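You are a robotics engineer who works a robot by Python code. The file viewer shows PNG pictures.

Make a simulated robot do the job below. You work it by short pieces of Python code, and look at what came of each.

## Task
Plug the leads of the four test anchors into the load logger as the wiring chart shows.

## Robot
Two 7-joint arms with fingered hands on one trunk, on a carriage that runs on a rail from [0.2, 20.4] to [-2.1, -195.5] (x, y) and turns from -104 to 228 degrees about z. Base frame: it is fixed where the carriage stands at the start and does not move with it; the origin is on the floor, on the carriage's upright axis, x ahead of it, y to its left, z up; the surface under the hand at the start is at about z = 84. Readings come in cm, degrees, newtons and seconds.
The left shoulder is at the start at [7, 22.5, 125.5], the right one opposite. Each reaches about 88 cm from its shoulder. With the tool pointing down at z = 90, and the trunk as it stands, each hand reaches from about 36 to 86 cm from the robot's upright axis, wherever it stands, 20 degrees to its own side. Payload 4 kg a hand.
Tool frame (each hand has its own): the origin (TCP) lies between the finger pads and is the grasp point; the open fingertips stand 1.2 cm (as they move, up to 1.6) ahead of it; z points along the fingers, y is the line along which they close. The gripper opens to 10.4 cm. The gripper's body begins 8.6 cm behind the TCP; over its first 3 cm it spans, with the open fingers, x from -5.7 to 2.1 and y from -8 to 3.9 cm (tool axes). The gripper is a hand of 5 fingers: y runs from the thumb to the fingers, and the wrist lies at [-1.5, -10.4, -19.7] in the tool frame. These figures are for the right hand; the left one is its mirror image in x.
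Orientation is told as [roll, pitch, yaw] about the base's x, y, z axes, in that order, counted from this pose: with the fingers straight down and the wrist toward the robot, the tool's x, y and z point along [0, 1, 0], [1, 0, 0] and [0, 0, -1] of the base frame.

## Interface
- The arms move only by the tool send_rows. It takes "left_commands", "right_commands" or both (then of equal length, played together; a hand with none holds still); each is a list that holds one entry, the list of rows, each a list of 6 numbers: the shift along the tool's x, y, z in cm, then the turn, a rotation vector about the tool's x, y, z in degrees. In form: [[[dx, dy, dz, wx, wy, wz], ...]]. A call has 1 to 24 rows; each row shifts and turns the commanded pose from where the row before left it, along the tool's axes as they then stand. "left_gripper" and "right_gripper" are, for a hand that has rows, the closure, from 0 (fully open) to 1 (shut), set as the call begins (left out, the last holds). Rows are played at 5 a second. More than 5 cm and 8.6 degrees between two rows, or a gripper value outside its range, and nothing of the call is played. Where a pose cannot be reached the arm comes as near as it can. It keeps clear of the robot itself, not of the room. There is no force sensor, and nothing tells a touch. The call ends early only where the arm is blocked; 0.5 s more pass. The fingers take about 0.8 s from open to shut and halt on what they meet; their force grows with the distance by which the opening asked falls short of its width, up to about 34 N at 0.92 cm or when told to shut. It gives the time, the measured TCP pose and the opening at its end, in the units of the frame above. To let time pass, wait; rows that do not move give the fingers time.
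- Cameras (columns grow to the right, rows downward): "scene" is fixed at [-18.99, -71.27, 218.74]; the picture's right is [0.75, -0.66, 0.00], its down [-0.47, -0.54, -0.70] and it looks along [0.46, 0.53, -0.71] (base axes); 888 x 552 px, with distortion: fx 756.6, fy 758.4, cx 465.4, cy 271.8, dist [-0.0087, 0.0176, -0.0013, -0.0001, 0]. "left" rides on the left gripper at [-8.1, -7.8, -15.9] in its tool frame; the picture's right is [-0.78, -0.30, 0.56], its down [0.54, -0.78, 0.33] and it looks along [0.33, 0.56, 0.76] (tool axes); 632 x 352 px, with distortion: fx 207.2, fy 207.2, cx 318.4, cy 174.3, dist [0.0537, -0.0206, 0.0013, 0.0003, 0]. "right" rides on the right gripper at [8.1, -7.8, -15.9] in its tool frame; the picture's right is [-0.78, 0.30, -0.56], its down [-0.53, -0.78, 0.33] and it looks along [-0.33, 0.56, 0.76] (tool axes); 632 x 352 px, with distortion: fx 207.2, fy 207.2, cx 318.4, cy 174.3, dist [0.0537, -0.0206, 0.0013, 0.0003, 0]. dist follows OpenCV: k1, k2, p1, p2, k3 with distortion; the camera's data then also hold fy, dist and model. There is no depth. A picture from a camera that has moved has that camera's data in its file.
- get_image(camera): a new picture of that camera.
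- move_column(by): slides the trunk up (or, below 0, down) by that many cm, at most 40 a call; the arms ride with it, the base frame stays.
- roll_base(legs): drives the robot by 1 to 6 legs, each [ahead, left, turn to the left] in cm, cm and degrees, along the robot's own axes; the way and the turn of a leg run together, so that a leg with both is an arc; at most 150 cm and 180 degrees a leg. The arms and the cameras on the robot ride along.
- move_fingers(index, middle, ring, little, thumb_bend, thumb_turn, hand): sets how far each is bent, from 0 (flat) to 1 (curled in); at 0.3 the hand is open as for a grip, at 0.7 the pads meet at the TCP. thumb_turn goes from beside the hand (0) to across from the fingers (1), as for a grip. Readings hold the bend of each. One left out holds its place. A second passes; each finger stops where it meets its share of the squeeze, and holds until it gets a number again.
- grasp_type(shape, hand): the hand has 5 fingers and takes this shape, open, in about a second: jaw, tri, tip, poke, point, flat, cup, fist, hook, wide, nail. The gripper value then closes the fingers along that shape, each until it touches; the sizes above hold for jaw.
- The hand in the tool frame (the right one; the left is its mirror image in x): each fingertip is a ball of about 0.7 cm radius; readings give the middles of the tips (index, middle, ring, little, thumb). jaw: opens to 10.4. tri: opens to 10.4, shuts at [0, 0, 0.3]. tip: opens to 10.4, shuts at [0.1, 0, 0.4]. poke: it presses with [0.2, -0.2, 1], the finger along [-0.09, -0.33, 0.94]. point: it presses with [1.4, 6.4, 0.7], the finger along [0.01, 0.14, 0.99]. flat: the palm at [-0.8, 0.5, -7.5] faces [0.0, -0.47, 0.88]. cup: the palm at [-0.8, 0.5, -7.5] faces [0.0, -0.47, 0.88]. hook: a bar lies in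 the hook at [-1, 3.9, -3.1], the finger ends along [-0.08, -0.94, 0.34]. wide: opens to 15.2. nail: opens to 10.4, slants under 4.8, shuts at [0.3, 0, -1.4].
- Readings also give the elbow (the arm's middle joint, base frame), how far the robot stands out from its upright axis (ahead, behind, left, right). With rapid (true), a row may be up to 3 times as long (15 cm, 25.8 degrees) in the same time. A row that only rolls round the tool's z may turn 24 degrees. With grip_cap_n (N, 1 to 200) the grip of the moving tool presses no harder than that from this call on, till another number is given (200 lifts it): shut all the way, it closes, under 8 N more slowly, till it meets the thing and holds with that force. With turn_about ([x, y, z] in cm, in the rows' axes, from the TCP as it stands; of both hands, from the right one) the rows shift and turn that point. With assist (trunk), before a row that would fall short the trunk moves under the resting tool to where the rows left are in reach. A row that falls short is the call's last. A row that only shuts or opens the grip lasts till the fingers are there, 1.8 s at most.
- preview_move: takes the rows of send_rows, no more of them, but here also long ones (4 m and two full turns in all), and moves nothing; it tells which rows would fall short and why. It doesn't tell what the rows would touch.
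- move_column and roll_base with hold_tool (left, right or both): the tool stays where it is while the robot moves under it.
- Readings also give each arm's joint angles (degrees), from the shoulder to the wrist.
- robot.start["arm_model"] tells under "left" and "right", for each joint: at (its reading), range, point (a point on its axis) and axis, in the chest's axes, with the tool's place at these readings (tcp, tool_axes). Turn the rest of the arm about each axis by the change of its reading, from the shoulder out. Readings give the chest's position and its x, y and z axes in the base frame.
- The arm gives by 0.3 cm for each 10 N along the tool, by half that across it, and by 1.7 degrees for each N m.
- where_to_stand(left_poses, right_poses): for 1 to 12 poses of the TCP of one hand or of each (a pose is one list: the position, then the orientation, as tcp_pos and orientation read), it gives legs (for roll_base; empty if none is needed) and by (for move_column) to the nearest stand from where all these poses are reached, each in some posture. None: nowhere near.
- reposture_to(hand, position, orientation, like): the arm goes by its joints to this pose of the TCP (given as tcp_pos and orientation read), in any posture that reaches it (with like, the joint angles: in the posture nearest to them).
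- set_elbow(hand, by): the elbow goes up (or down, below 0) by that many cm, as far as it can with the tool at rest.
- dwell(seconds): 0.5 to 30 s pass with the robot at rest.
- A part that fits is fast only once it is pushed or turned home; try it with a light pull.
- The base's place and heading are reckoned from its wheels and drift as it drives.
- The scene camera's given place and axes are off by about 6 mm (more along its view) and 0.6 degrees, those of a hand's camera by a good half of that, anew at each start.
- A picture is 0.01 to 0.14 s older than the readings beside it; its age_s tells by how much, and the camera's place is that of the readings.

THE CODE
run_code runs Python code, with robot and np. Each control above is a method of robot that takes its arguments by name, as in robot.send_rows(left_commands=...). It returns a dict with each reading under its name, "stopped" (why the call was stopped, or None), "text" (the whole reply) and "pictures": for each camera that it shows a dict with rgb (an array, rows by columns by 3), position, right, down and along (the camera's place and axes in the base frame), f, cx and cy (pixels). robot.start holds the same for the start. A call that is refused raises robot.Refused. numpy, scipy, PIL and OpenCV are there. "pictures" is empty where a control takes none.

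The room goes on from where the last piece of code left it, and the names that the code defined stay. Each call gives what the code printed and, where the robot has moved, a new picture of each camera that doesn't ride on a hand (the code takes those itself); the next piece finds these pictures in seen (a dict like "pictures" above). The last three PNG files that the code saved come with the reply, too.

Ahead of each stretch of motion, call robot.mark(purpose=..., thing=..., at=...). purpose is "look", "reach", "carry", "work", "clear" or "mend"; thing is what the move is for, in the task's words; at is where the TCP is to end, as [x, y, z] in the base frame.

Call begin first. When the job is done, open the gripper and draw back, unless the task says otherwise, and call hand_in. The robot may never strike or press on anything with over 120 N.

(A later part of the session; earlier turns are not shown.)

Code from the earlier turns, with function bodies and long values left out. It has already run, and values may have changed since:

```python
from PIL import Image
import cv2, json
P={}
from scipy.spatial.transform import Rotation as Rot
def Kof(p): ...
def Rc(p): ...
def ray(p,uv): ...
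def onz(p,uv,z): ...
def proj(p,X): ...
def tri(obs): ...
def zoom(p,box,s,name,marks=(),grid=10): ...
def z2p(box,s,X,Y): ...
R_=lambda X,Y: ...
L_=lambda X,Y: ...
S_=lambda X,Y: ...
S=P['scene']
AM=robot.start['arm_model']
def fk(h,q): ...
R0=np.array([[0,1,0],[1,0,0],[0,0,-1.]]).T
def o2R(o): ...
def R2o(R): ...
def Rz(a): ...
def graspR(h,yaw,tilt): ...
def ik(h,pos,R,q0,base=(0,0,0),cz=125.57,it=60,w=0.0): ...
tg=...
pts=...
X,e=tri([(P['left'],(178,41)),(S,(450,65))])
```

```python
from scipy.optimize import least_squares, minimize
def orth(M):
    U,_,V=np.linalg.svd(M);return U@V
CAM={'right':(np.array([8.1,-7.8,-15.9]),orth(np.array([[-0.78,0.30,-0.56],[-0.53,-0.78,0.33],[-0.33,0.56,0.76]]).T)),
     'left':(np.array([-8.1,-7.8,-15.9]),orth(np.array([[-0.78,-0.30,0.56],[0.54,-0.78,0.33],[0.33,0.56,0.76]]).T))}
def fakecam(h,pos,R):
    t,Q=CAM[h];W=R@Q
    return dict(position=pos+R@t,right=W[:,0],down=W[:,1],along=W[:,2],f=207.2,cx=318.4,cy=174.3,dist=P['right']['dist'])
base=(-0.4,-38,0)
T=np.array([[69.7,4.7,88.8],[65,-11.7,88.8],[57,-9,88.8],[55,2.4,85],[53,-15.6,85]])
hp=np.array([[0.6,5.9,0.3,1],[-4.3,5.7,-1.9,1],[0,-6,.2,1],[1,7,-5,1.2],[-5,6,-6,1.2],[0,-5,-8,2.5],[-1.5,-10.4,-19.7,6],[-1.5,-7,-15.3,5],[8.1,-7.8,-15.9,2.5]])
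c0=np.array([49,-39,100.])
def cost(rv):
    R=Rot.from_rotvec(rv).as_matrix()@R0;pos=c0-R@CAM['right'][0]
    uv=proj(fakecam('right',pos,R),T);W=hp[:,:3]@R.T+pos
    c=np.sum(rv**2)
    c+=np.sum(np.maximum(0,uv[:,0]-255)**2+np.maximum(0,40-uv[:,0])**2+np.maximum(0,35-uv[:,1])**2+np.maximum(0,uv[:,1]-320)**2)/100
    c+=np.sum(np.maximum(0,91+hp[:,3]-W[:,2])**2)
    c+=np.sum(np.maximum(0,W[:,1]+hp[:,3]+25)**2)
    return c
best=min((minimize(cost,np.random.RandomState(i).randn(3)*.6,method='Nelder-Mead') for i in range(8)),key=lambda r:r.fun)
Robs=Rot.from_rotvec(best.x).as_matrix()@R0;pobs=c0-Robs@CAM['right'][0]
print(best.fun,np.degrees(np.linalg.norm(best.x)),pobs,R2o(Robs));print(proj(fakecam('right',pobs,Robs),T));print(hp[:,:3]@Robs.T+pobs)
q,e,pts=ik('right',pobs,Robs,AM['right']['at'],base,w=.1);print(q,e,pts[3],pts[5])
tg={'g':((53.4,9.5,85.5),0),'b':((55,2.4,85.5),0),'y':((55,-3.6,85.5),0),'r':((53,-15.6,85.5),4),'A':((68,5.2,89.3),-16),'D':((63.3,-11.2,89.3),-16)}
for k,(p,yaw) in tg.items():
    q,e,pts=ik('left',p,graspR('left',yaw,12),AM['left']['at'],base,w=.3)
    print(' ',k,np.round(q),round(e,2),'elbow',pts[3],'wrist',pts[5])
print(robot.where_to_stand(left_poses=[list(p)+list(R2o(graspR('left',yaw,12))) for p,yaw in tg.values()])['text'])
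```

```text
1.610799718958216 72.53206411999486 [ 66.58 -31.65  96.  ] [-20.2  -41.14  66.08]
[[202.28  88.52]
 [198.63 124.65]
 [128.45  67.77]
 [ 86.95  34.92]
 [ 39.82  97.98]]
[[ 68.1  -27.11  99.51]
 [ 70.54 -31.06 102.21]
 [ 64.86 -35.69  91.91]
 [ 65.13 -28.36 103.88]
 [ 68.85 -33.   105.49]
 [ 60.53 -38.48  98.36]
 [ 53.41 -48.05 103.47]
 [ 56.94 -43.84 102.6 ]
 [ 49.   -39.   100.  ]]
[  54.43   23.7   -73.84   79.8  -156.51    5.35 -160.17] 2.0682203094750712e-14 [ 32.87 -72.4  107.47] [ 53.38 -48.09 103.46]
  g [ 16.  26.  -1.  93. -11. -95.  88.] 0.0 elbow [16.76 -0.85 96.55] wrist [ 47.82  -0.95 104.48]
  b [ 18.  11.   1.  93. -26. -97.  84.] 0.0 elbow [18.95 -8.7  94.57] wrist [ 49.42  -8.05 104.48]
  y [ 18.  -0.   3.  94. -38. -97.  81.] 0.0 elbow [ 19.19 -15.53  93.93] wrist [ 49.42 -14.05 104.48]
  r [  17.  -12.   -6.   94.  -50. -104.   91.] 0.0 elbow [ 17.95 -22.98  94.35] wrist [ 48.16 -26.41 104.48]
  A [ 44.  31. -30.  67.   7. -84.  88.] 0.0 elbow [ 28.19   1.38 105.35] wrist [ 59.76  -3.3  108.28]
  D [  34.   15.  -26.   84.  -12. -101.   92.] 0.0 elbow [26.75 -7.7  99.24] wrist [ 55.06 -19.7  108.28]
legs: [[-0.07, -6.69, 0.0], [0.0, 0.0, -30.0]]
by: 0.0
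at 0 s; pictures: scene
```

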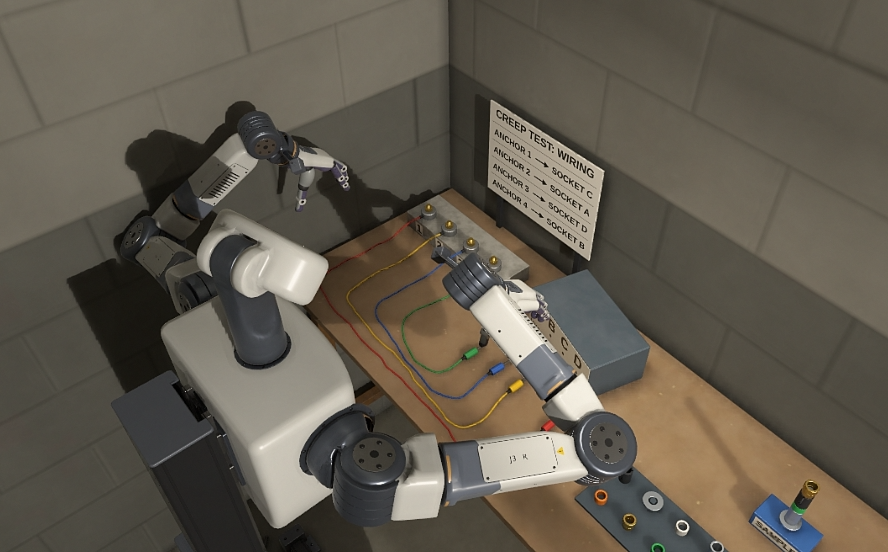

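```python
LOG=[]   # all pictures with readings
def snap(tag,r,cams=('left','right','scene')):
    d={'tag':tag,'r':r}
    for c in cams: d[c]=robot.get_image(camera=c)['pictures'][c]
    LOG.append(d);return d
LOG.append(dict(tag='start',r=robot.start,**P))
def show(r,keys=('stopped','time_s','left_tcp_pos','left_orientation','left_gripper_width','left_fingertips','left_joint angles','left_elbow')):
    for k in keys: print(k,r.get(k))
robot.mark(purpose='reach',thing='blue plug of anchor 3',at=[55,2.4,85.5])
r=robot.roll_base(legs=[[-0.4,-40,0]]);print(r['text'])
r=robot.grasp_type(shape='tri',hand='left');print(r['text'])
d=snap('slid',r)
Image.fromarray(d['left']['rgb']).resize((1264,704),Image.LANCZOS).save('l.png')
Image.fromarray(d['right']['rgb']).resize((1264,704),Image.LANCZOS).save('r.png')
```

```text
time_s: 2.6
left_tcp_pos: [41.5, 8.33, 114.0]
left_orientation: [-0.1, 0.0, 0.1]
left_gripper_width: 10.36
left_shape: jaw
left_bend: [0.3, 0.3, 0.3, 0.3, 0.3, 0.97]
left_fingertips: [[-0.53, 5.75, 0.25], [1.13, 5.94, 0.44], [2.83, 6.01, -0.01], [4.29, 5.64, -1.87], [-0.03, -5.86, 0.21]]
left_joint angles: [-7.2, 68.8, 40.1, 120.6, 74.0, -92.5, 15.9]
left_elbow: [6.66, 16.24, 114.36]
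right_tcp_pos: [47.54, -44.55, 113.21]
right_orientation: [-0.1, 0.0, 0.2]
right_gripper_width: 10.38
right_shape: jaw
right_bend: [0.3, 0.3, 0.3, 0.3, 0.3, 0.97]
right_fingertips: [[0.53, 5.88, 0.25], [-1.09, 5.86, 0.38], [-2.8, 5.9, -0.05], [-4.3, 5.72, -1.92], [0.04, -5.88, 0.24]]
right_joint angles: [78.1, 29.4, -62.8, 124.1, -126.5, 110.2, -102.3]
right_elbow: [36.93, -75.78, 120.28]
trunk travel left (down, up): [-75.0, 19.0]
robot x, y, heading: [-0.59, -38.01, 0.4]
stands out: [55.5, 22.8, 80.9, 179.5]
chest position: [-0.4, -38.1, 125.4]
chest axes: [[1.0, 0.0031, 0.0002], [-0.0031, 1.0, -0.0017], [-0.0002, 0.0017, 1.0]]
time_s: 3.5
left_tcp_pos: [41.53, 7.9, 114.18]
left_orientation: [0.0, 0.0, 0.1]
left_gripper_width: 10.21
left_shape: tri
left_bend: [0.31, 0.3, 0.93, 0.93, 0.3, 0.97]
left_fingertips: [[-0.83, 5.8, 0.3], [0.88, 5.83, 0.4], [2.63, -0.64, -5.2], [3.7, -0.93, -5.59], [-0.03, -5.86, 0.21]]
left_joint angles: [-7.2, 68.7, 40.1, 120.6, 74.0, -92.5, 15.9]
left_elbow: [6.66, 16.24, 114.36]
right_tcp_pos: [47.56, -44.91, 113.21]
right_orientation: [0.0, 0.0, 0.2]
right_gripper_width: 10.38
right_shape: jaw
right_bend: [0.3, 0.3, 0.3, 0.3, 0.3, 0.97]
right_fingertips: [[0.53, 5.88, 0.25], [-1.09, 5.86, 0.38], [-2.8, 5.9, -0.05], [-4.3, 5.72, -1.92], [0.04, -5.88, 0.24]]
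right_joint angles: [78.1, 29.4, -62.8, 124.1, -126.5, 110.2, -102.3]
right_elbow: [36.93, -75.78, 120.28]
trunk travel left (down, up): [-75.0, 19.0]
robot x, y, heading: [-0.69, -38.19, 0.2]
stands out: [55.6, 22.8, 80.9, 179.4]
chest position: [-0.4, -38.33, 125.59]
chest axes: [[1.0, 0.0029, 0.0], [-0.0029, 1.0, 0.0002], [0.0, -0.0002, 1.0]]
at 3 s; pictures: scene, l.png, r.png
```

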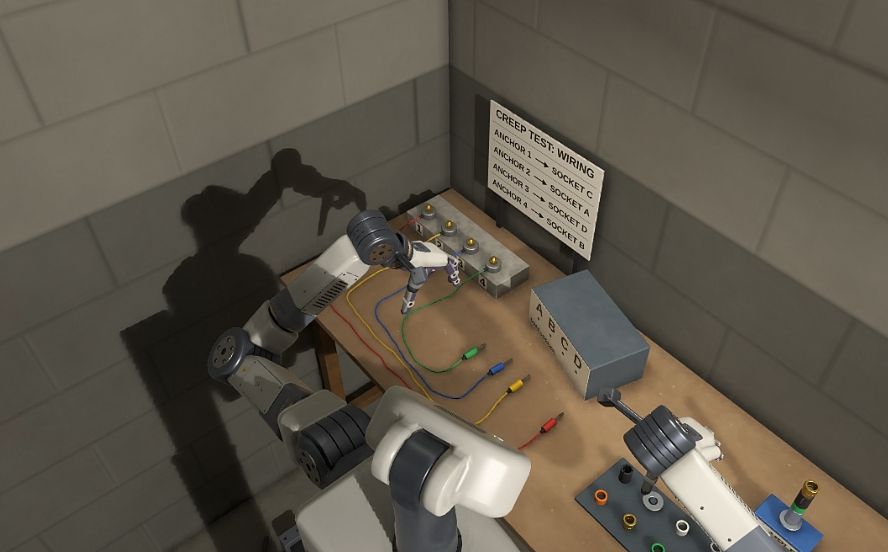

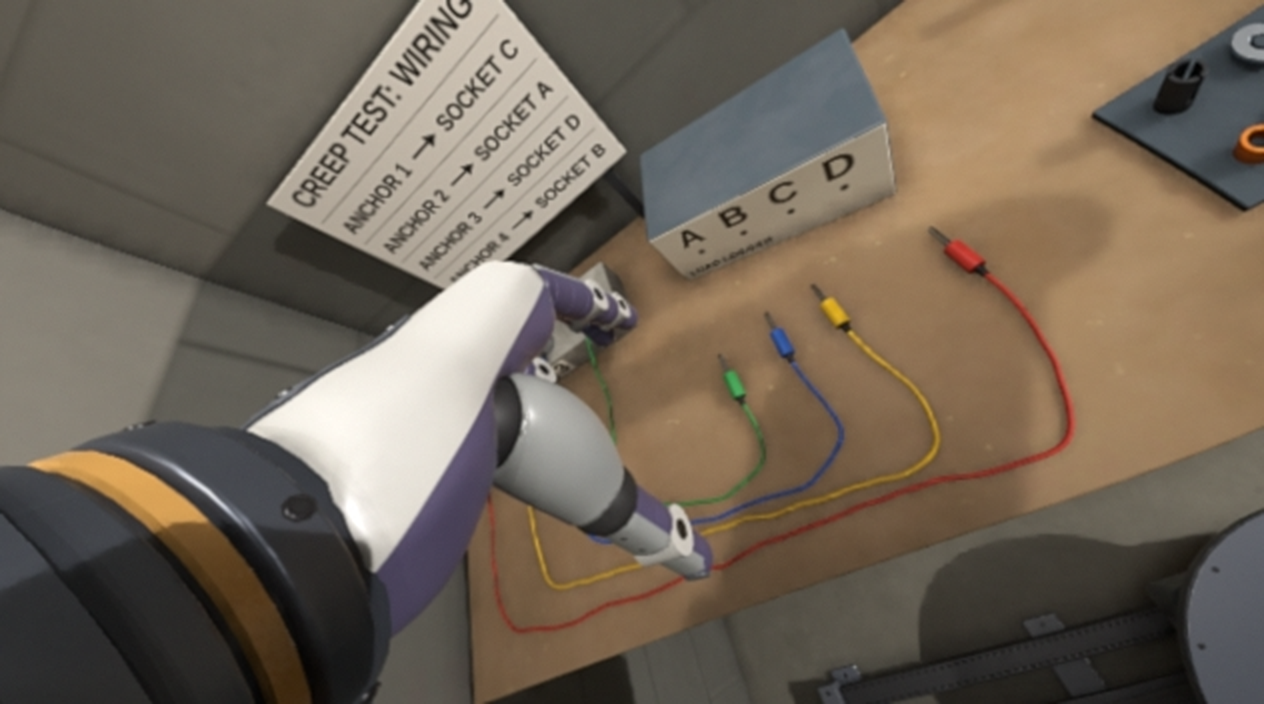

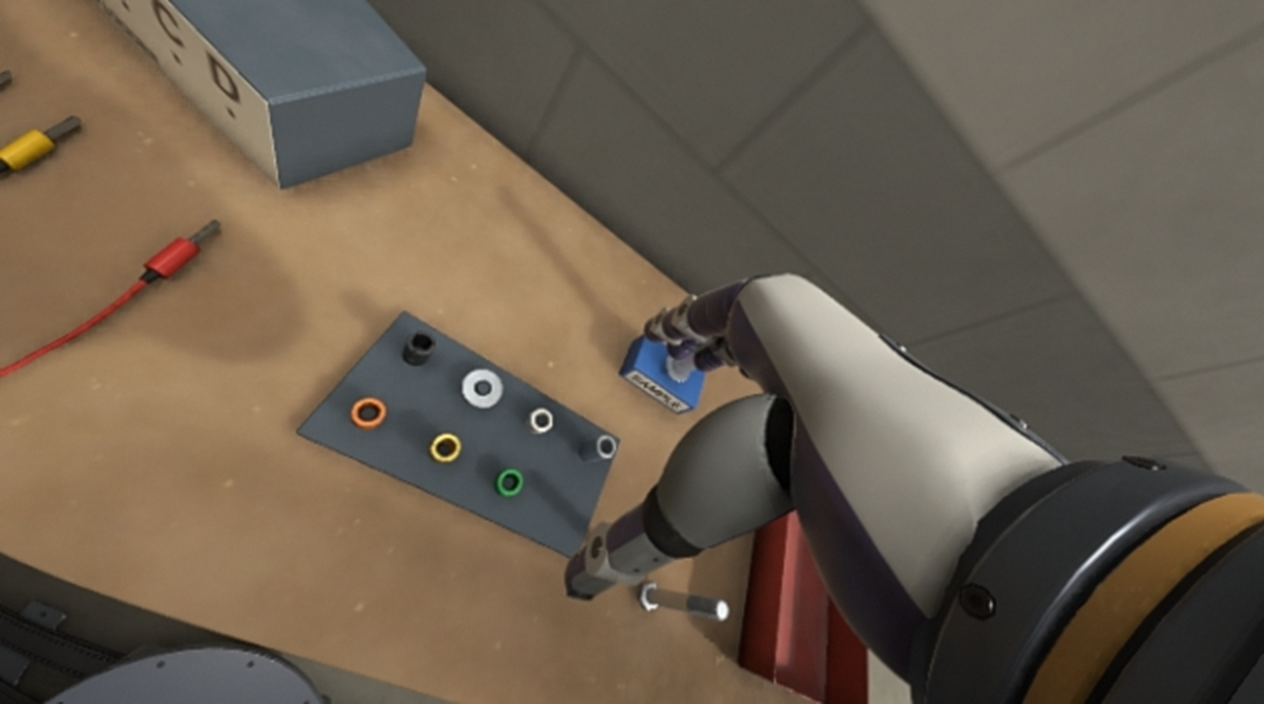

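```python
d=LOG[-1]
zoom(d['left'],(310,55,510,215),7,'l.png')
zoom(d['right'],(0,0,170,160),8,'r.png')
zoom(d['scene'],(450,280,620,450),8,'s.png')
Rr=d['right'];S=d['scene']
print('bolt base',onz(Rr,(324,298),84.5))
b=onz(Rr,(324,298),84.5)
for z in (90,92,94,96,98,100): print(z,proj(Rr,[b[0],b[1],z]))
print('sleeve top',tri([(Rr,(211,171)),(d['left'],(593,36))]))
b=onz(Rr,(293,227),84.5);print('spacer',b)
for z in (88,90,92,94): print(z,proj(Rr,[b[0],b[1],z]))
print('toolbox',onz(Rr,(370,330),84),onz(Rr,(378,258),84))
print('sample',onz(S,(791,521),86), [proj(S,[*onz(S,(791,521),86)[:2],z]) for z in (94,98,102)])
```

```text
bolt base [ 44.87 -68.62  84.5 ]
90 [[339.51 301.2 ]]
92 [[345.94 302.55]]
94 [[352.86 304.01]]
96 [[360.34 305.59]]
98 [[368.45 307.32]]
100 [[377.28 309.22]]
sleeve top (array([ 56.17, -34.09,  88.18]), [0.1232140824645707, 0.12321408246457459])
spacer [ 55.48 -55.24  84.5 ]
88 [[300.33 224.75]]
90 [[304.9  223.36]]
92 [[309.79 221.87]]
94 [[315.04 220.28]]
toolbox [ 42.87 -84.34  84.  ] [ 60.02 -83.97  84.  ]
sample [ 70.42 -61.05  86.  ] [array([[804.71, 499.92]]), array([[811.99, 488.71]]), array([[819.6 , 477.01]])]
at 3 s; pictures: l.png, r.png, s.png
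```

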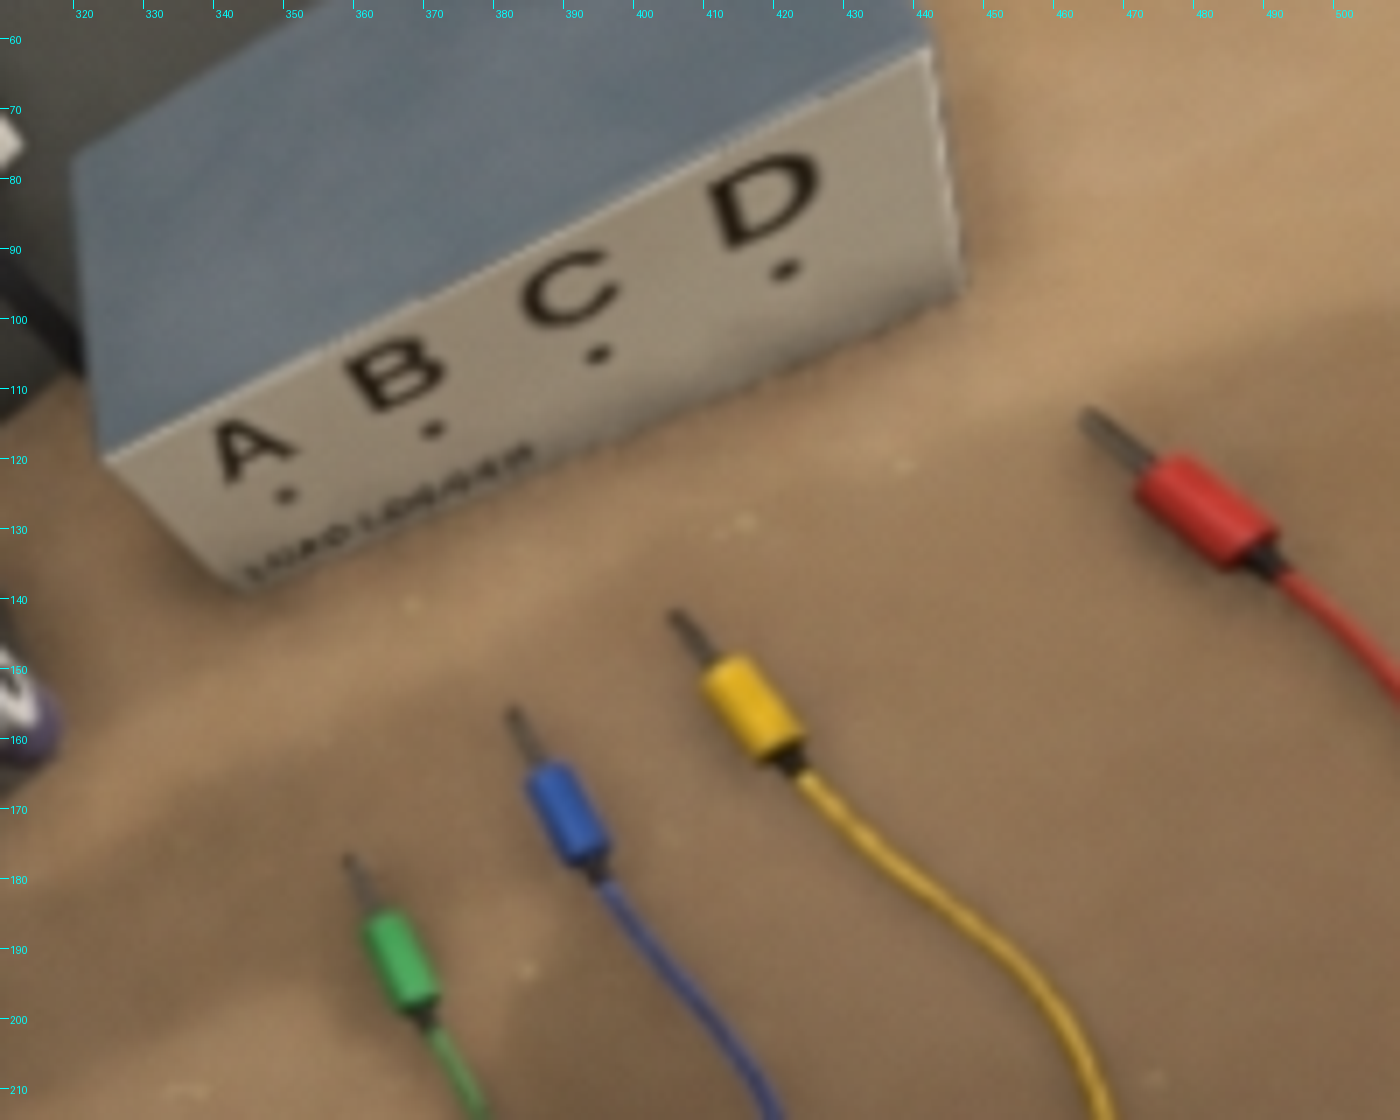

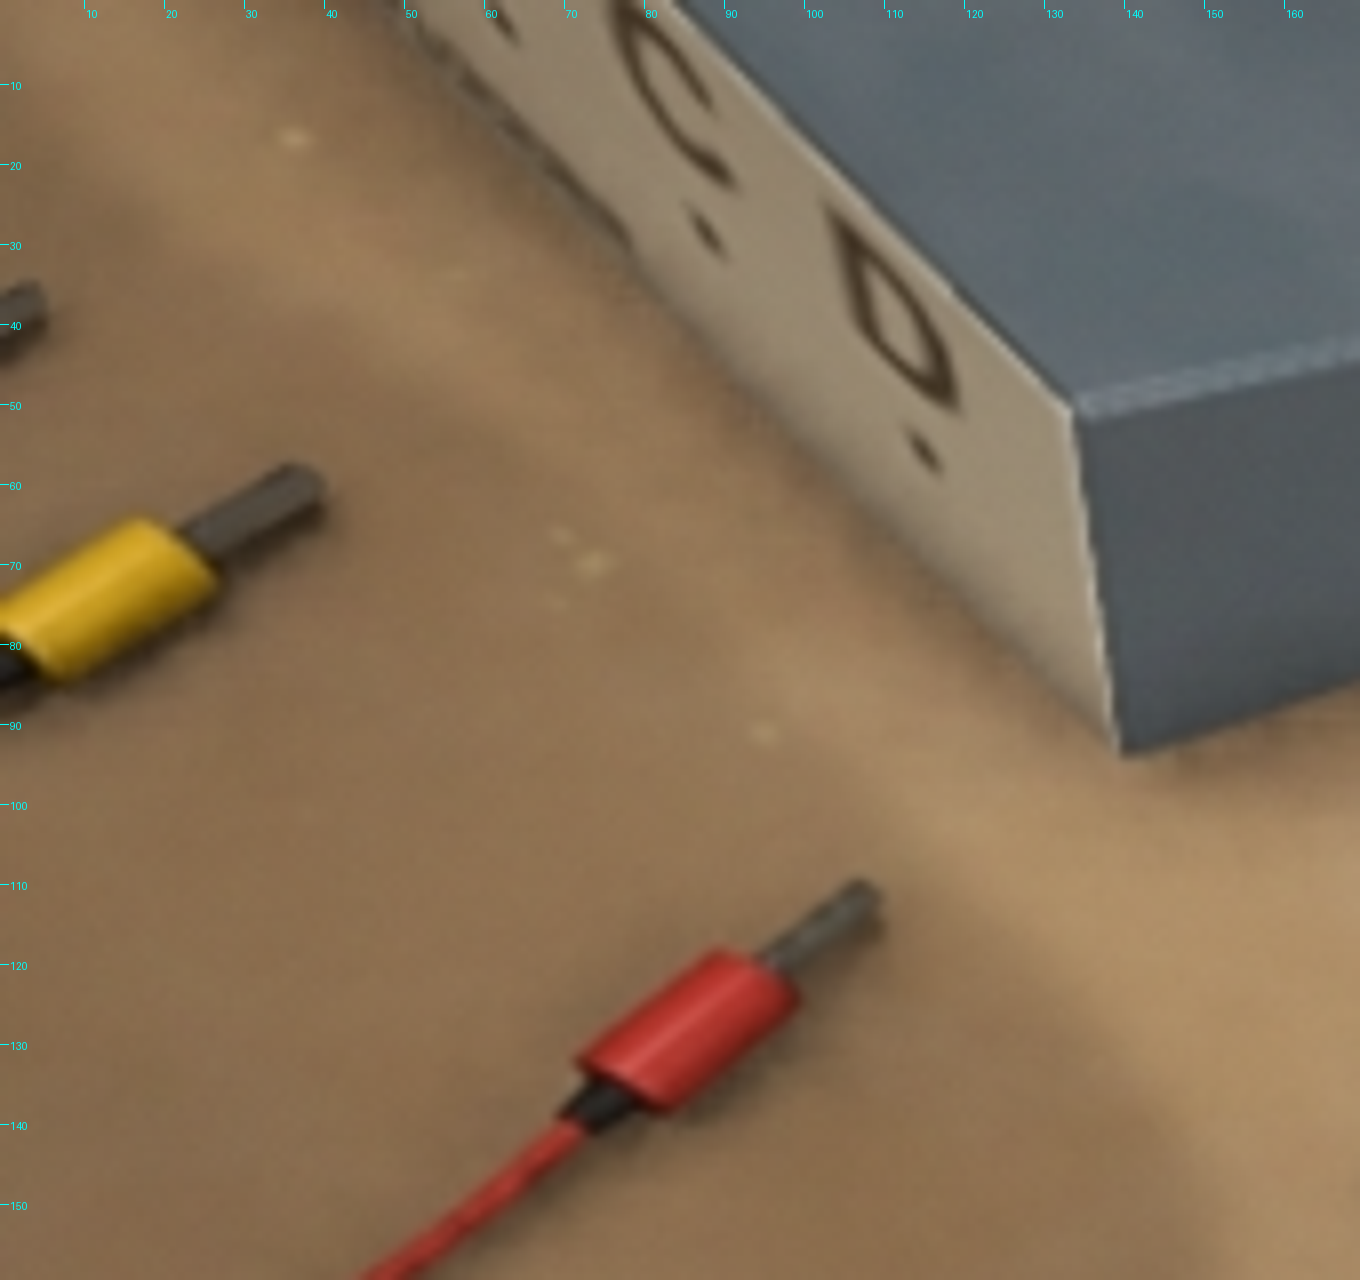

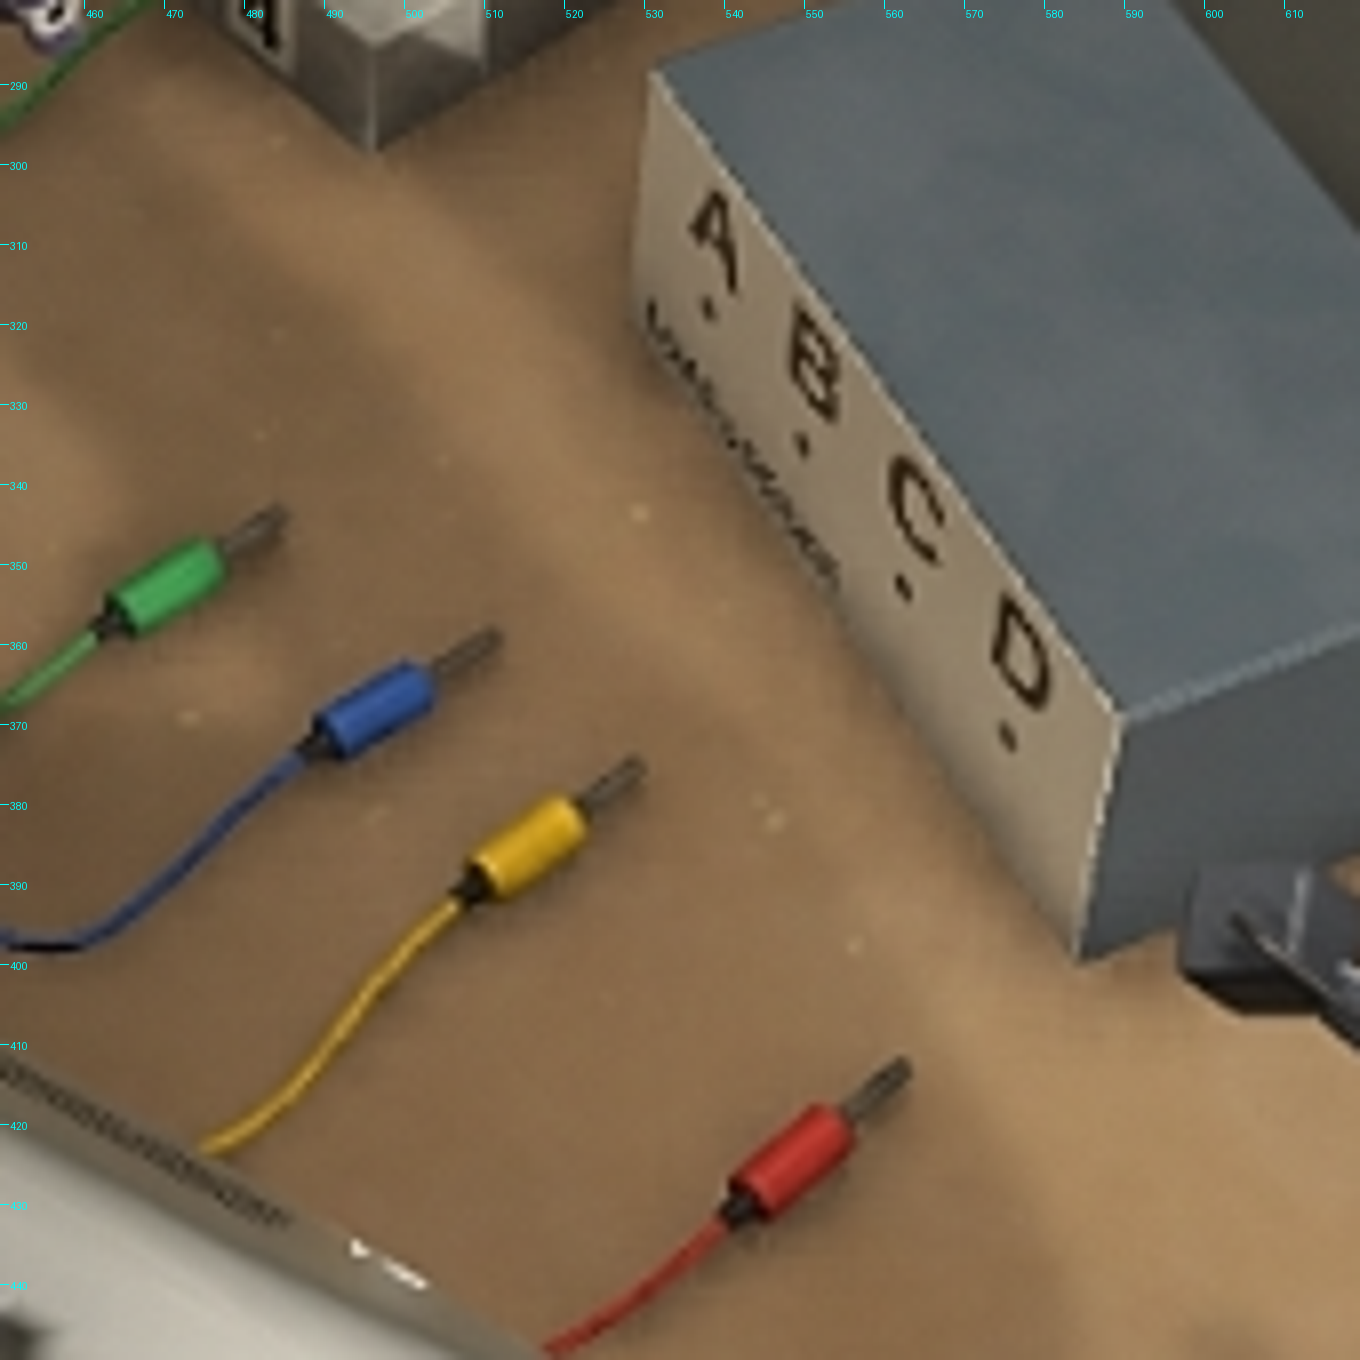

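```python
from scipy.spatial.transform import Slerp
from scipy.interpolate import PchipInterpolator, CubicSpline
def pose(r,h): return np.array(r[h+'_tcp_pos'],float),o2R(r[h+'_orientation'])
def path(p0,R0_,wps,n,ease=True):
    """poses along a smooth path through wps=[(p,R),...]"""
    ps=np.array([p0]+[np.array(w[0],float) for w in wps]);Rs=Rot.from_matrix([R0_]+[w[1] for w in wps])
    seg=[max(np.linalg.norm(ps[i+1]-ps[i]),np.degrees((Rs[i+1]*Rs[i].inv()).magnitude())*.4,1e-4) for i in range(len(wps))]
    s=np.r_[0,np.cumsum(seg)];s/=s[-1]
    if ease and n>3:
        k=np.arange(n)+.5;v=np.minimum(1,np.minimum(k/2.5,(n-k)/2.5));u=np.cumsum(v)/v.sum()
    else: u=np.arange(1,n+1)/n
    u=np.clip(u,0,1)
    return list(zip(PchipInterpolator(s,ps)(u),Slerp(s,Rs)(u).as_matrix()))
def torows(p,R,poses):
    rows=[]
    for q,Q in poses:
        rows.append([float(x) for x in np.r_[R.T@(q-p),np.degrees(Rot.from_matrix(R.T@Q).as_rotvec())]]);p,R=q,Q
    a=np.array(rows);assert np.linalg.norm(a[:,:3],axis=1).max()<5 and np.linalg.norm(a[:,3:],axis=1).max()<8.6,(np.linalg.norm(a[:,:3],axis=1).max(),np.linalg.norm(a[:,3:],axis=1).max())
    return rows
cur=r
pl,Rl=pose(cur,'left');pr,Rr_=pose(cur,'right')
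print('blue from left cam',onz(d['left'],z2p((310,55),7,567,816),85.0))
RB=graspR('left',0,12)
c0=np.array([49,-39,101.5])
best=min((minimize(cost,np.random.RandomState(i).randn(3)*.6,method='Nelder-Mead') for i in range(8)),key=lambda r:r.fun)
Robs=Rot.from_rotvec(best.x).as_matrix()@R0;pobs=c0-Robs@CAM['right'][0]
print(pobs,R2o(Robs),proj(fakecam('right',pobs,Robs),T))
PL=path(pl,Rl,[((54.6,2.4,91),RB)],18);PR=path(pr,Rr_,[(pobs,Robs)],18)
pv=robot.preview_move(left_commands=[torows(pl,Rl,PL)],right_commands=[torows(pr,Rr_,PR)]);print(pv['text'])
base=(-0.4,-38.3,0.2)
q=AM['right']['at']
for p_,R_m in PR[::2]+PR[-1:]:
    q,e,pts=ik('right',p_,R_m,q,base,it=15);print(np.round(q),round(e,2),pts[3],pts[5])
q=AM['left']['at']
for p_,R_m in PL[::2]+PL[-1:]:
    q,e,pts=ik('left',p_,R_m,q,base,it=15);print(np.round(q),round(e,2),pts[3],pts[5])
```

```text
blue from left cam [55.79  2.59 85.  ]
[ 66.45 -32.5   95.79] [-14.   -38.41  59.37] [[199.05  79.98]
 [196.98 119.73]
 [121.32  67.7 ]
 [ 78.79  34.93]
 [ 39.83 107.59]]
every row is in reach
left fingertips at the last pose, as now bent (base frame): [[55.4, 8.4, 90.7], [53.8, 8.5, 90.3], [51.1, 1.9, 95.4], [49.8, 1.7, 95.7], [54.6, -3.3, 90.7]]
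right fingertips at the last pose, as now bent (base frame): [[68.5, -28.0, 99.0], [69.9, -28.9, 99.4], [71.0, -30.2, 100.0], [71.0, -32.0, 101.6], [64.2, -36.3, 92.0]]
[  78.   30.  -63.  124. -127.  109. -103.] 0.0 [ 36.67 -75.92 120.02] [ 37.2  -46.44 132.62]
[  75.   31.  -66.  124. -134.  101. -108.] 0.0 [ 36.13 -76.46 118.78] [ 37.94 -46.47 129.97]
[  72.   32.  -69.  122. -142.   90. -113.] 0.0 [ 35.38 -77.07 117.17] [ 39.13 -46.64 126.52]
[  69.   33.  -72.  119. -148.   78. -118.] 0.0 [ 34.6  -77.51 115.58] [ 40.65 -46.9  122.94]
[  66.   33.  -74.  115. -154.   65. -123.] 0.0 [ 33.92 -77.67 114.08] [ 42.51 -47.23 119.26]
[  63.   33.  -76.  109. -159.   52. -127.] 0.0 [ 33.45 -77.44 112.73] [ 44.74 -47.57 115.52]
[  61.   31.  -77.  102. -164.   38. -131.] 0.0 [ 33.3  -76.71 111.53] [ 47.34 -47.89 111.74]
[  58.   28.  -76.   92. -164.   24. -139.] 0.12 [ 33.08 -75.14 109.56] [ 50.29 -48.15 107.96]
[  58.   26.  -78.   83. -164.   12. -144.] 0.0 [ 33.66 -73.55 109.19] [ 52.91 -48.27 104.96]
[  58.   25.  -78.   82. -164.   10. -144.] 0.0 [ 33.77 -73.32 109.19] [ 53.25 -48.28 104.59]
[ -7.  69.  39. 121.  73. -92.  18.] 0.0 [  6.55  16.39 114.39] [ 31.18   9.14 133.58]
[ -8.  69.  34. 124.  65. -89.  29.] 0.0 [  6.38  16.32 114.18] [ 32.09   7.19 131.01]
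[ -8.  71.  25. 125.  56. -86.  46.] 0.0 [  6.71  16.58 114.96] [ 33.55   4.67 127.82]
[ -2.  75.   9. 125.  48. -84.  65.] 0.0 [  8.11  17.15 117.02] [ 35.38   2.14 124.68]
[ 14.  71. -11. 123.  39. -89.  79.] 0.0 [ 10.95  16.35 115.16] [ 37.57  -0.32 121.58]
[ 20.  62. -19. 119.  28. -97.  87.] 0.0 [ 13.84  14.01 110.77] [ 40.11  -2.64 118.52]
[  24.   54.  -24.  114.   20. -103.   95.] 0.0 [ 16.42  11.3  107.43] [ 42.95  -4.77 115.53]
[  27.   47.  -27.  107.   13. -107.  103.] 0.0 [ 18.78   8.32 104.86] [ 46.06  -6.63 112.58]
[  29.   41.  -28.  100.    9. -109.  109.] 0.0 [ 20.56   5.79 103.27] [ 48.68  -7.9  110.27]
[  29.   40.  -29.   99.    9. -110.  110.] 0.0 [ 20.78   5.47 103.1 ] [ 49.02  -8.04 109.98]
at 3 s; pictures: scene
```

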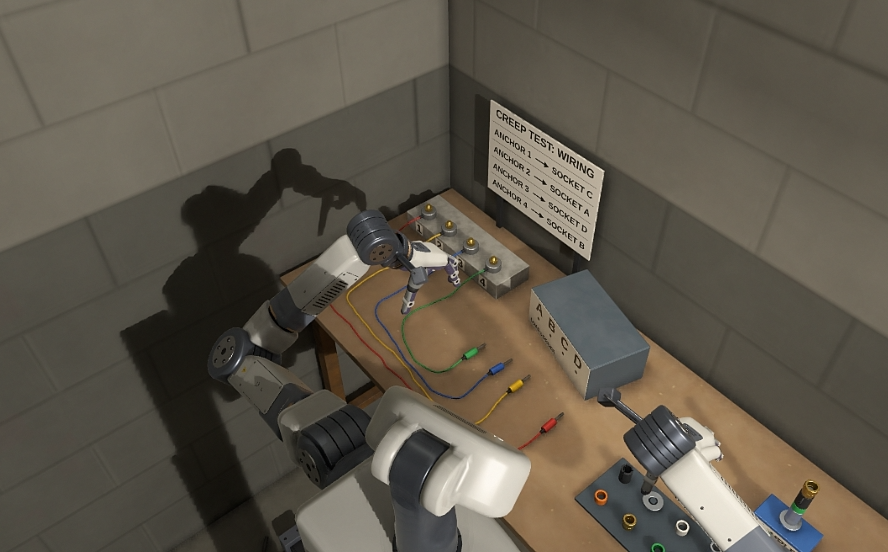

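```python
CMD={'left':(pl,Rl),'right':(pr,Rr_)}
def go(left=None,right=None,n=8,ease=True,extra=0,**kw):
    global cur
    args={}
    for h,w in (('left',left),('right',right)):
        if w is None: continue
        p,R=CMD[h];ps=path(p,R,w,n,ease);args[h+'_commands']=[torows(p,R,ps)+[[0.]*6]*extra]
        end=ps[-1];args['_'+h]=end
    ends={h:args.pop('_'+h) for h in ('left','right') if '_'+h in args}
    cur=robot.send_rows(**args,**kw)
    for h in ends:
        CMD[h]=ends[h];p,R=pose(cur,h)
        print(h,'cmd',ends[h][0],'meas',p,'diff',p-ends[h][0],'rot',np.degrees(Rot.from_matrix(R@ends[h][1].T).as_rotvec()))
    print('stopped',cur['stopped'],'t',cur['time_s'],'w',cur['left_gripper_width'],'tips',cur['left_fingertips'],'q',cur['left_joint angles'],'elb',cur['left_elbow'],cur['right_elbow'])
    return cur
def big(d,cams=('left','right')):
    for c in cams: Image.fromarray(d[c]['rgb']).resize((1264,704),Image.LANCZOS).save(c[0]+'.png')
robot.mark(purpose='reach',thing='blue plug of anchor 3',at=[55.5,2.5,85.5])
go(left=[PL[10]],right=[PR[10]],n=11,left_gripper=0.68)
d=snap('mid',cur);big(d);print(cur['right_joint angles'],cur['chest position'])
```

```text
left cmd [49.74  4.44 99.62] meas [49.6   4.83 99.39] diff [-0.14  0.39 -0.23] rot [ 0.15  0.26 -0.19]
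right cmd [ 59.43 -37.12 102.27] meas [ 59.45 -37.18 102.35] diff [ 0.02 -0.06  0.08] rot [ 0.11 -0.11 -0.31]
stopped None t 6.8 w 3.31 tips [[-0.91, 2.36, 0.35], [0.88, 2.4, 0.3], [2.37, -0.72, -5.61], [3.69, -0.92, -6.16], [0.0, -2.56, 0.29]] q [17.9, 59.9, -15.2, 119.2, 26.9, -98.2, 83.8] elb [13.75, 13.45, 109.34] [33.9, -77.89, 114.45]
[67.3, 33.2, -80.5, 109.2, -160.1, 51.2, -122.2] [-0.4, -38.31, 125.61]
at 7 s; pictures: scene, l.png, r.png
```

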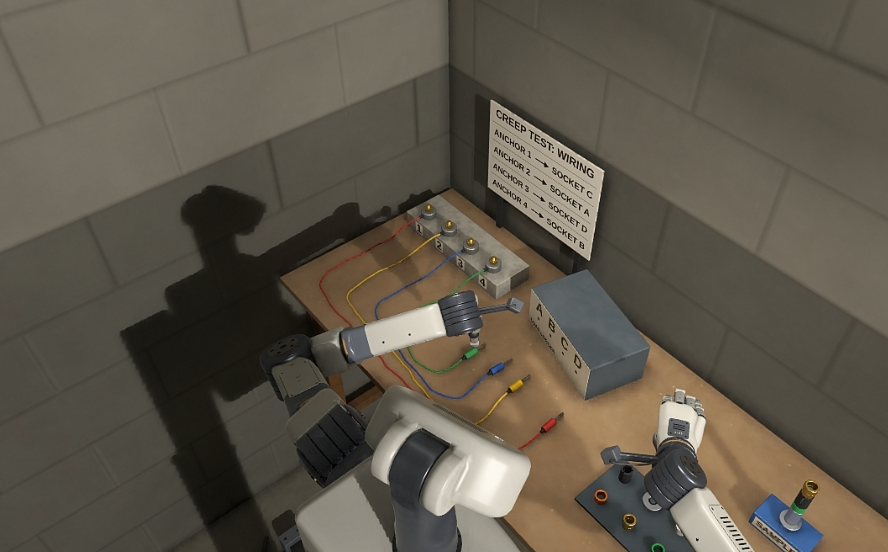

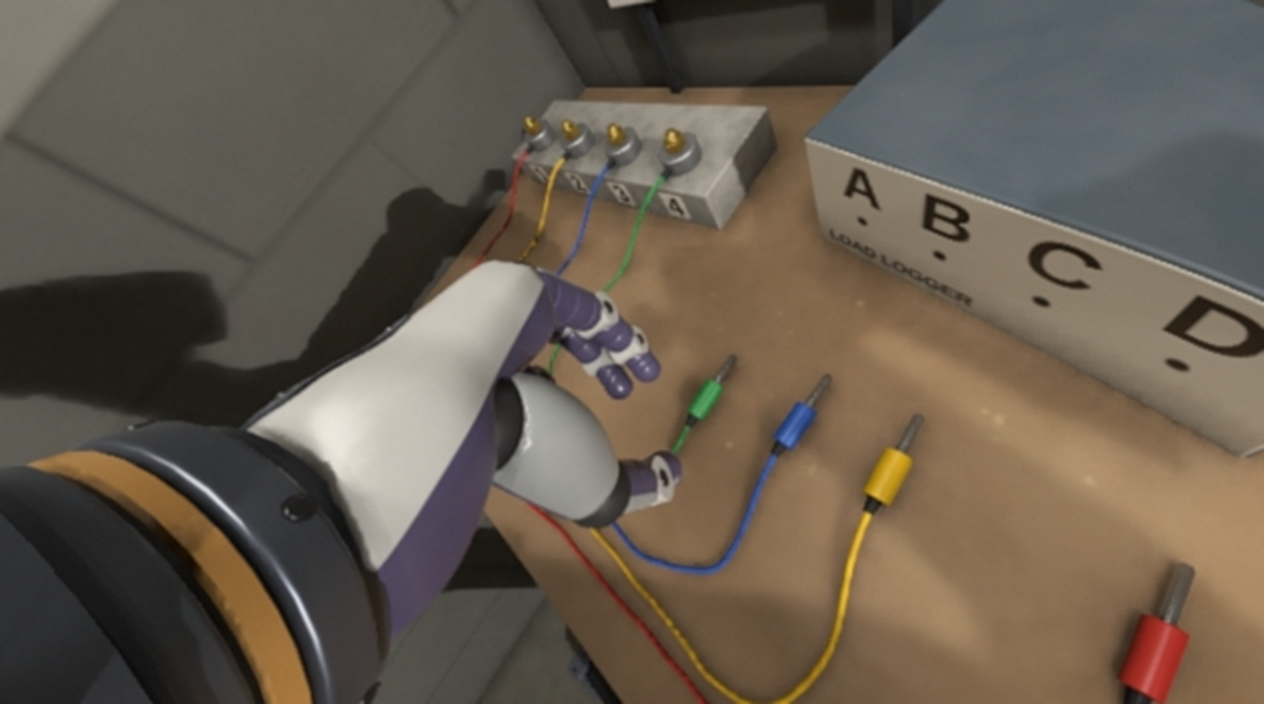

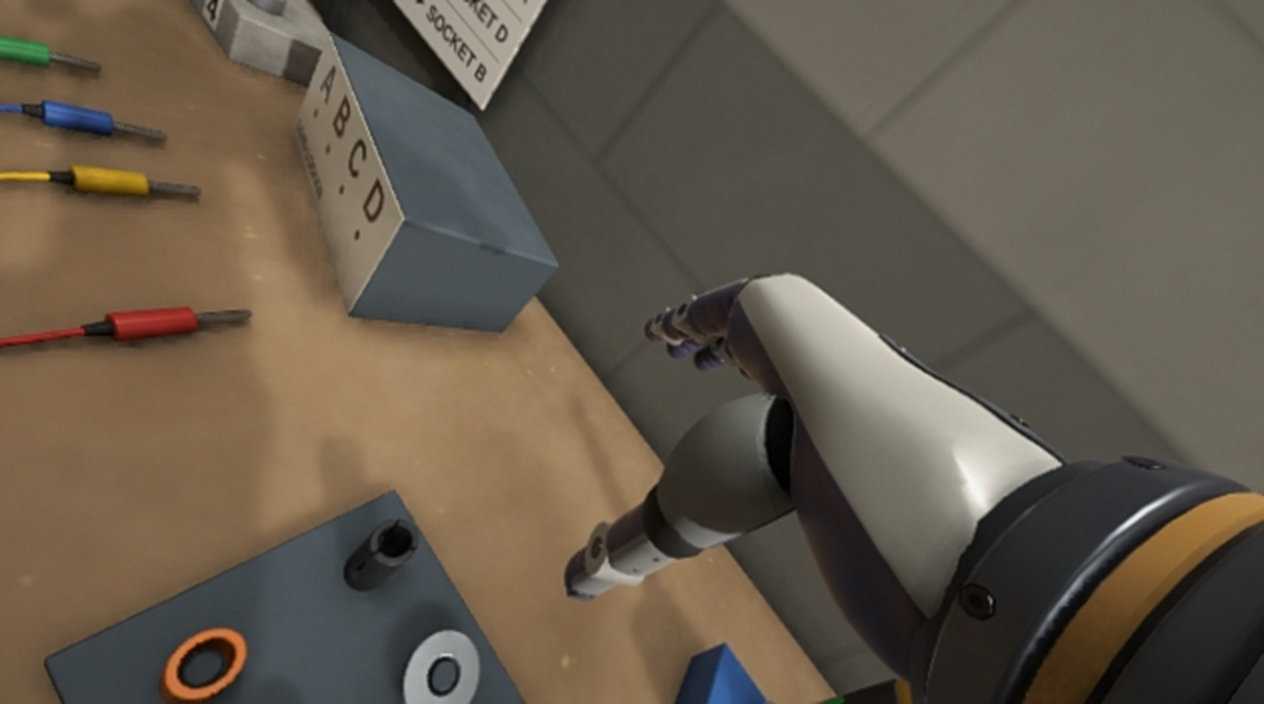

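```python
from scipy import ndimage as ndi
def gray(p): 
    if 'g' not in p: p['g']=p['rgb'].astype(float)@np.array([.3,.5,.2])
    return p['g']
def blob(p,uv,sign,rad=4,search=3):
    g=gray(p);H,W=g.shape
    u,v=int(round(uv[0])),int(round(uv[1]))
    if not(rad+1<u<W-rad-2 and rad<v<H-rad-1): return None
    if 'dog' not in p: p['dog']=ndi.gaussian_filter(g,1.0)-ndi.gaussian_filter(g,2.5)
    D=sign*p['dog'][max(0,v-search):v+search+1,max(0,u-search):u+search+1]
    j,i=np.unravel_index(D.argmax(),D.shape);u=max(0,u-search)+i;v=max(0,v-search)+j
    if not(rad<=u<W-rad and rad<=v<H-rad): return None
    yy,xx=np.mgrid[-rad:rad+1,-rad:rad+1];w=g[v-rad:v+rad+1,u-rad:u+rad+1]
    def f(x):
        dx=xx-x[0];dy=yy-x[1];q=(x[2]*dx+x[3]*dy)**2+(x[4]*dy)**2
        return (x[5]*np.exp(-.5*q)+x[6]+x[7]*xx+x[8]*yy-w).ravel()
    s=least_squares(f,[0,0,.8,0,.8,w[rad,rad]-np.median(w),np.median(w),0,0],loss='soft_l1',f_scale=3)
    x=s.x;rms=np.sqrt(np.mean(s.fun**2))
    if abs(x[0])>1.5 or abs(x[1])>1.5 or sign*x[5]<=0: return None
    return np.array([u+x[0],v+x[1]]),abs(x[5]),rms
def ortho(p,box,z,s=20):
    x0,x1,y0,y1=box
    X,Y=np.meshgrid(np.arange(x1,x0,-1/s),np.arange(y1,y0,-1/s),indexing='ij')
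    pts=np.stack([X,Y,np.full_like(X,z)],-1).reshape(-1,3)
    uv=fproj(p,pts).reshape(*X.shape,2).astype(np.float32)
    return cv2.remap(p['rgb'],uv[...,0],uv[...,1],cv2.INTER_CUBIC)
def fproj(p,X):
    c=(np.atleast_2d(X)-p['position'])@Rc(p);z=np.maximum(c[:,2],1e-3);x=c[:,0]/z;y=c[:,1]/z
    k1,k2,p1,p2,_=p['dist'];r2=np.minimum(x*x+y*y,3.6);k=1+k1*r2+k2*r2*r2
    return np.stack([p['f']*(x*k+2*p1*x*y+p2*(r2+2*x*x))+p['cx'],p.get('fy',p['f'])*(y*k+p1*(r2+2*y*y)+2*p2*x*y)+p['cy']],-1)
ims=[ortho(LOG[i][c],(40,78,-32,22),84.2,8) for i in range(3) for c in ('left','right','scene')]
im=np.vstack([np.hstack(ims[3*i:3*i+3]) for i in range(3)]);Image.fromarray(im).save('o.png');print(im.shape)
```

```text
(912, 1296, 3)
at 7 s; pictures: o.png
```

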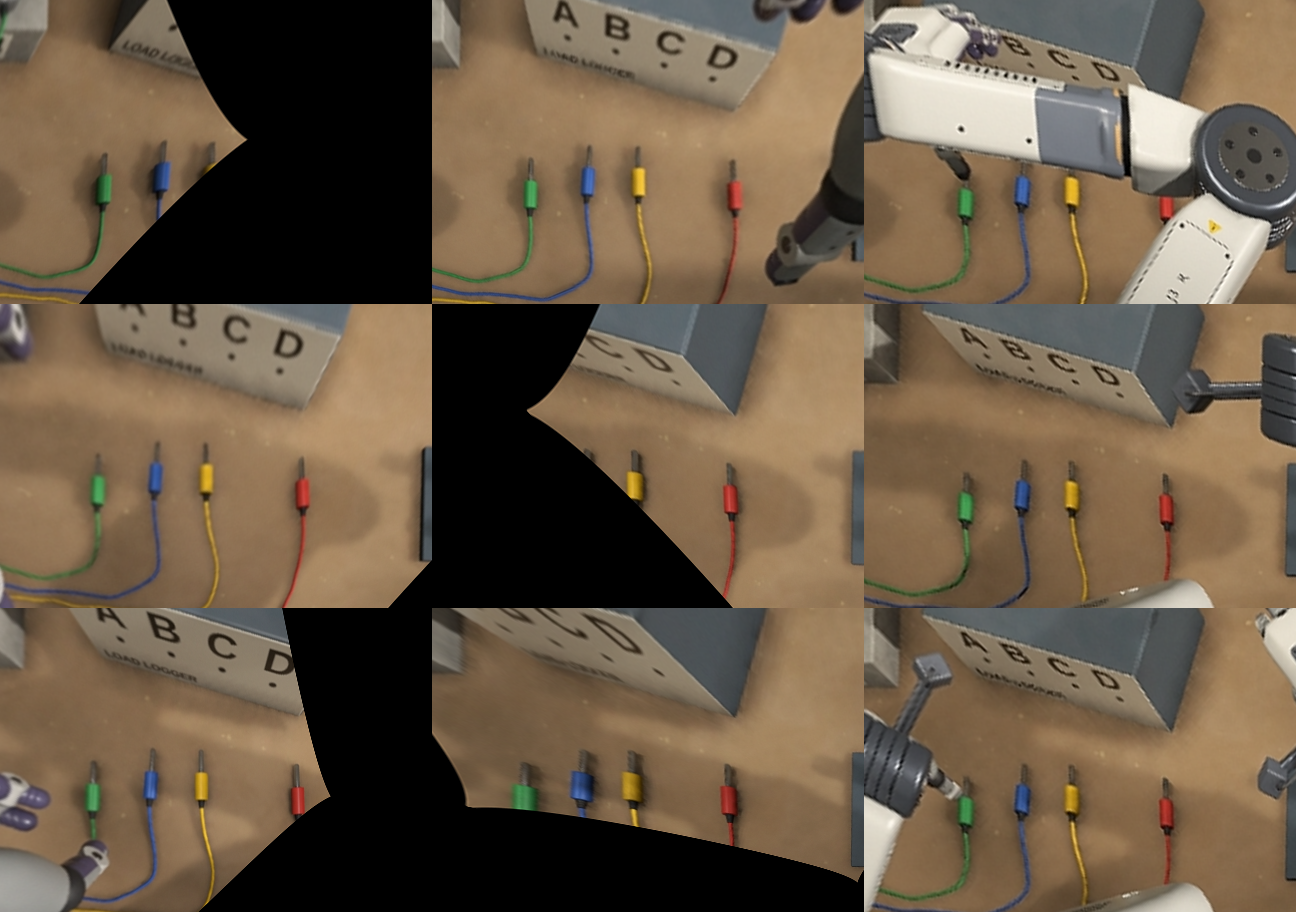

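```python
go(left=[((55.4,2.6,89.5),graspR('left',-2,12))],right=[(pobs,Robs)],n=9)
d=snap('pre_blue',cur);big(d);print(cur['right_joint angles'],cur['chest position'])
```

```text
left cmd [55.4  2.6 89.5] meas [55.43  2.97 89.28] diff [ 0.03  0.37 -0.22] rot [ 0.09 -0.2   0.1 ]
right cmd [ 66.45 -32.5   95.79] meas [ 66.5  -32.57  95.58] diff [ 0.05 -0.07 -0.21] rot [-0.    0.01  0.03]
stopped None t 9.1 w 3.31 tips [[-0.91, 2.36, 0.35], [0.88, 2.4, 0.3], [2.37, -0.72, -5.61], [3.69, -0.92, -6.16], [0.0, -2.56, 0.29]] q [26.4, 38.0, -25.7, 96.4, 5.1, -105.3, 106.4] elb [20.19, 4.2, 102.01] [33.25, -73.16, 109.15]
[57.3, 24.9, -77.3, 81.4, -161.7, 10.0, -147.1] [-0.56, -38.29, 125.54]
at 9 s; pictures: scene, l.png, r.png
```

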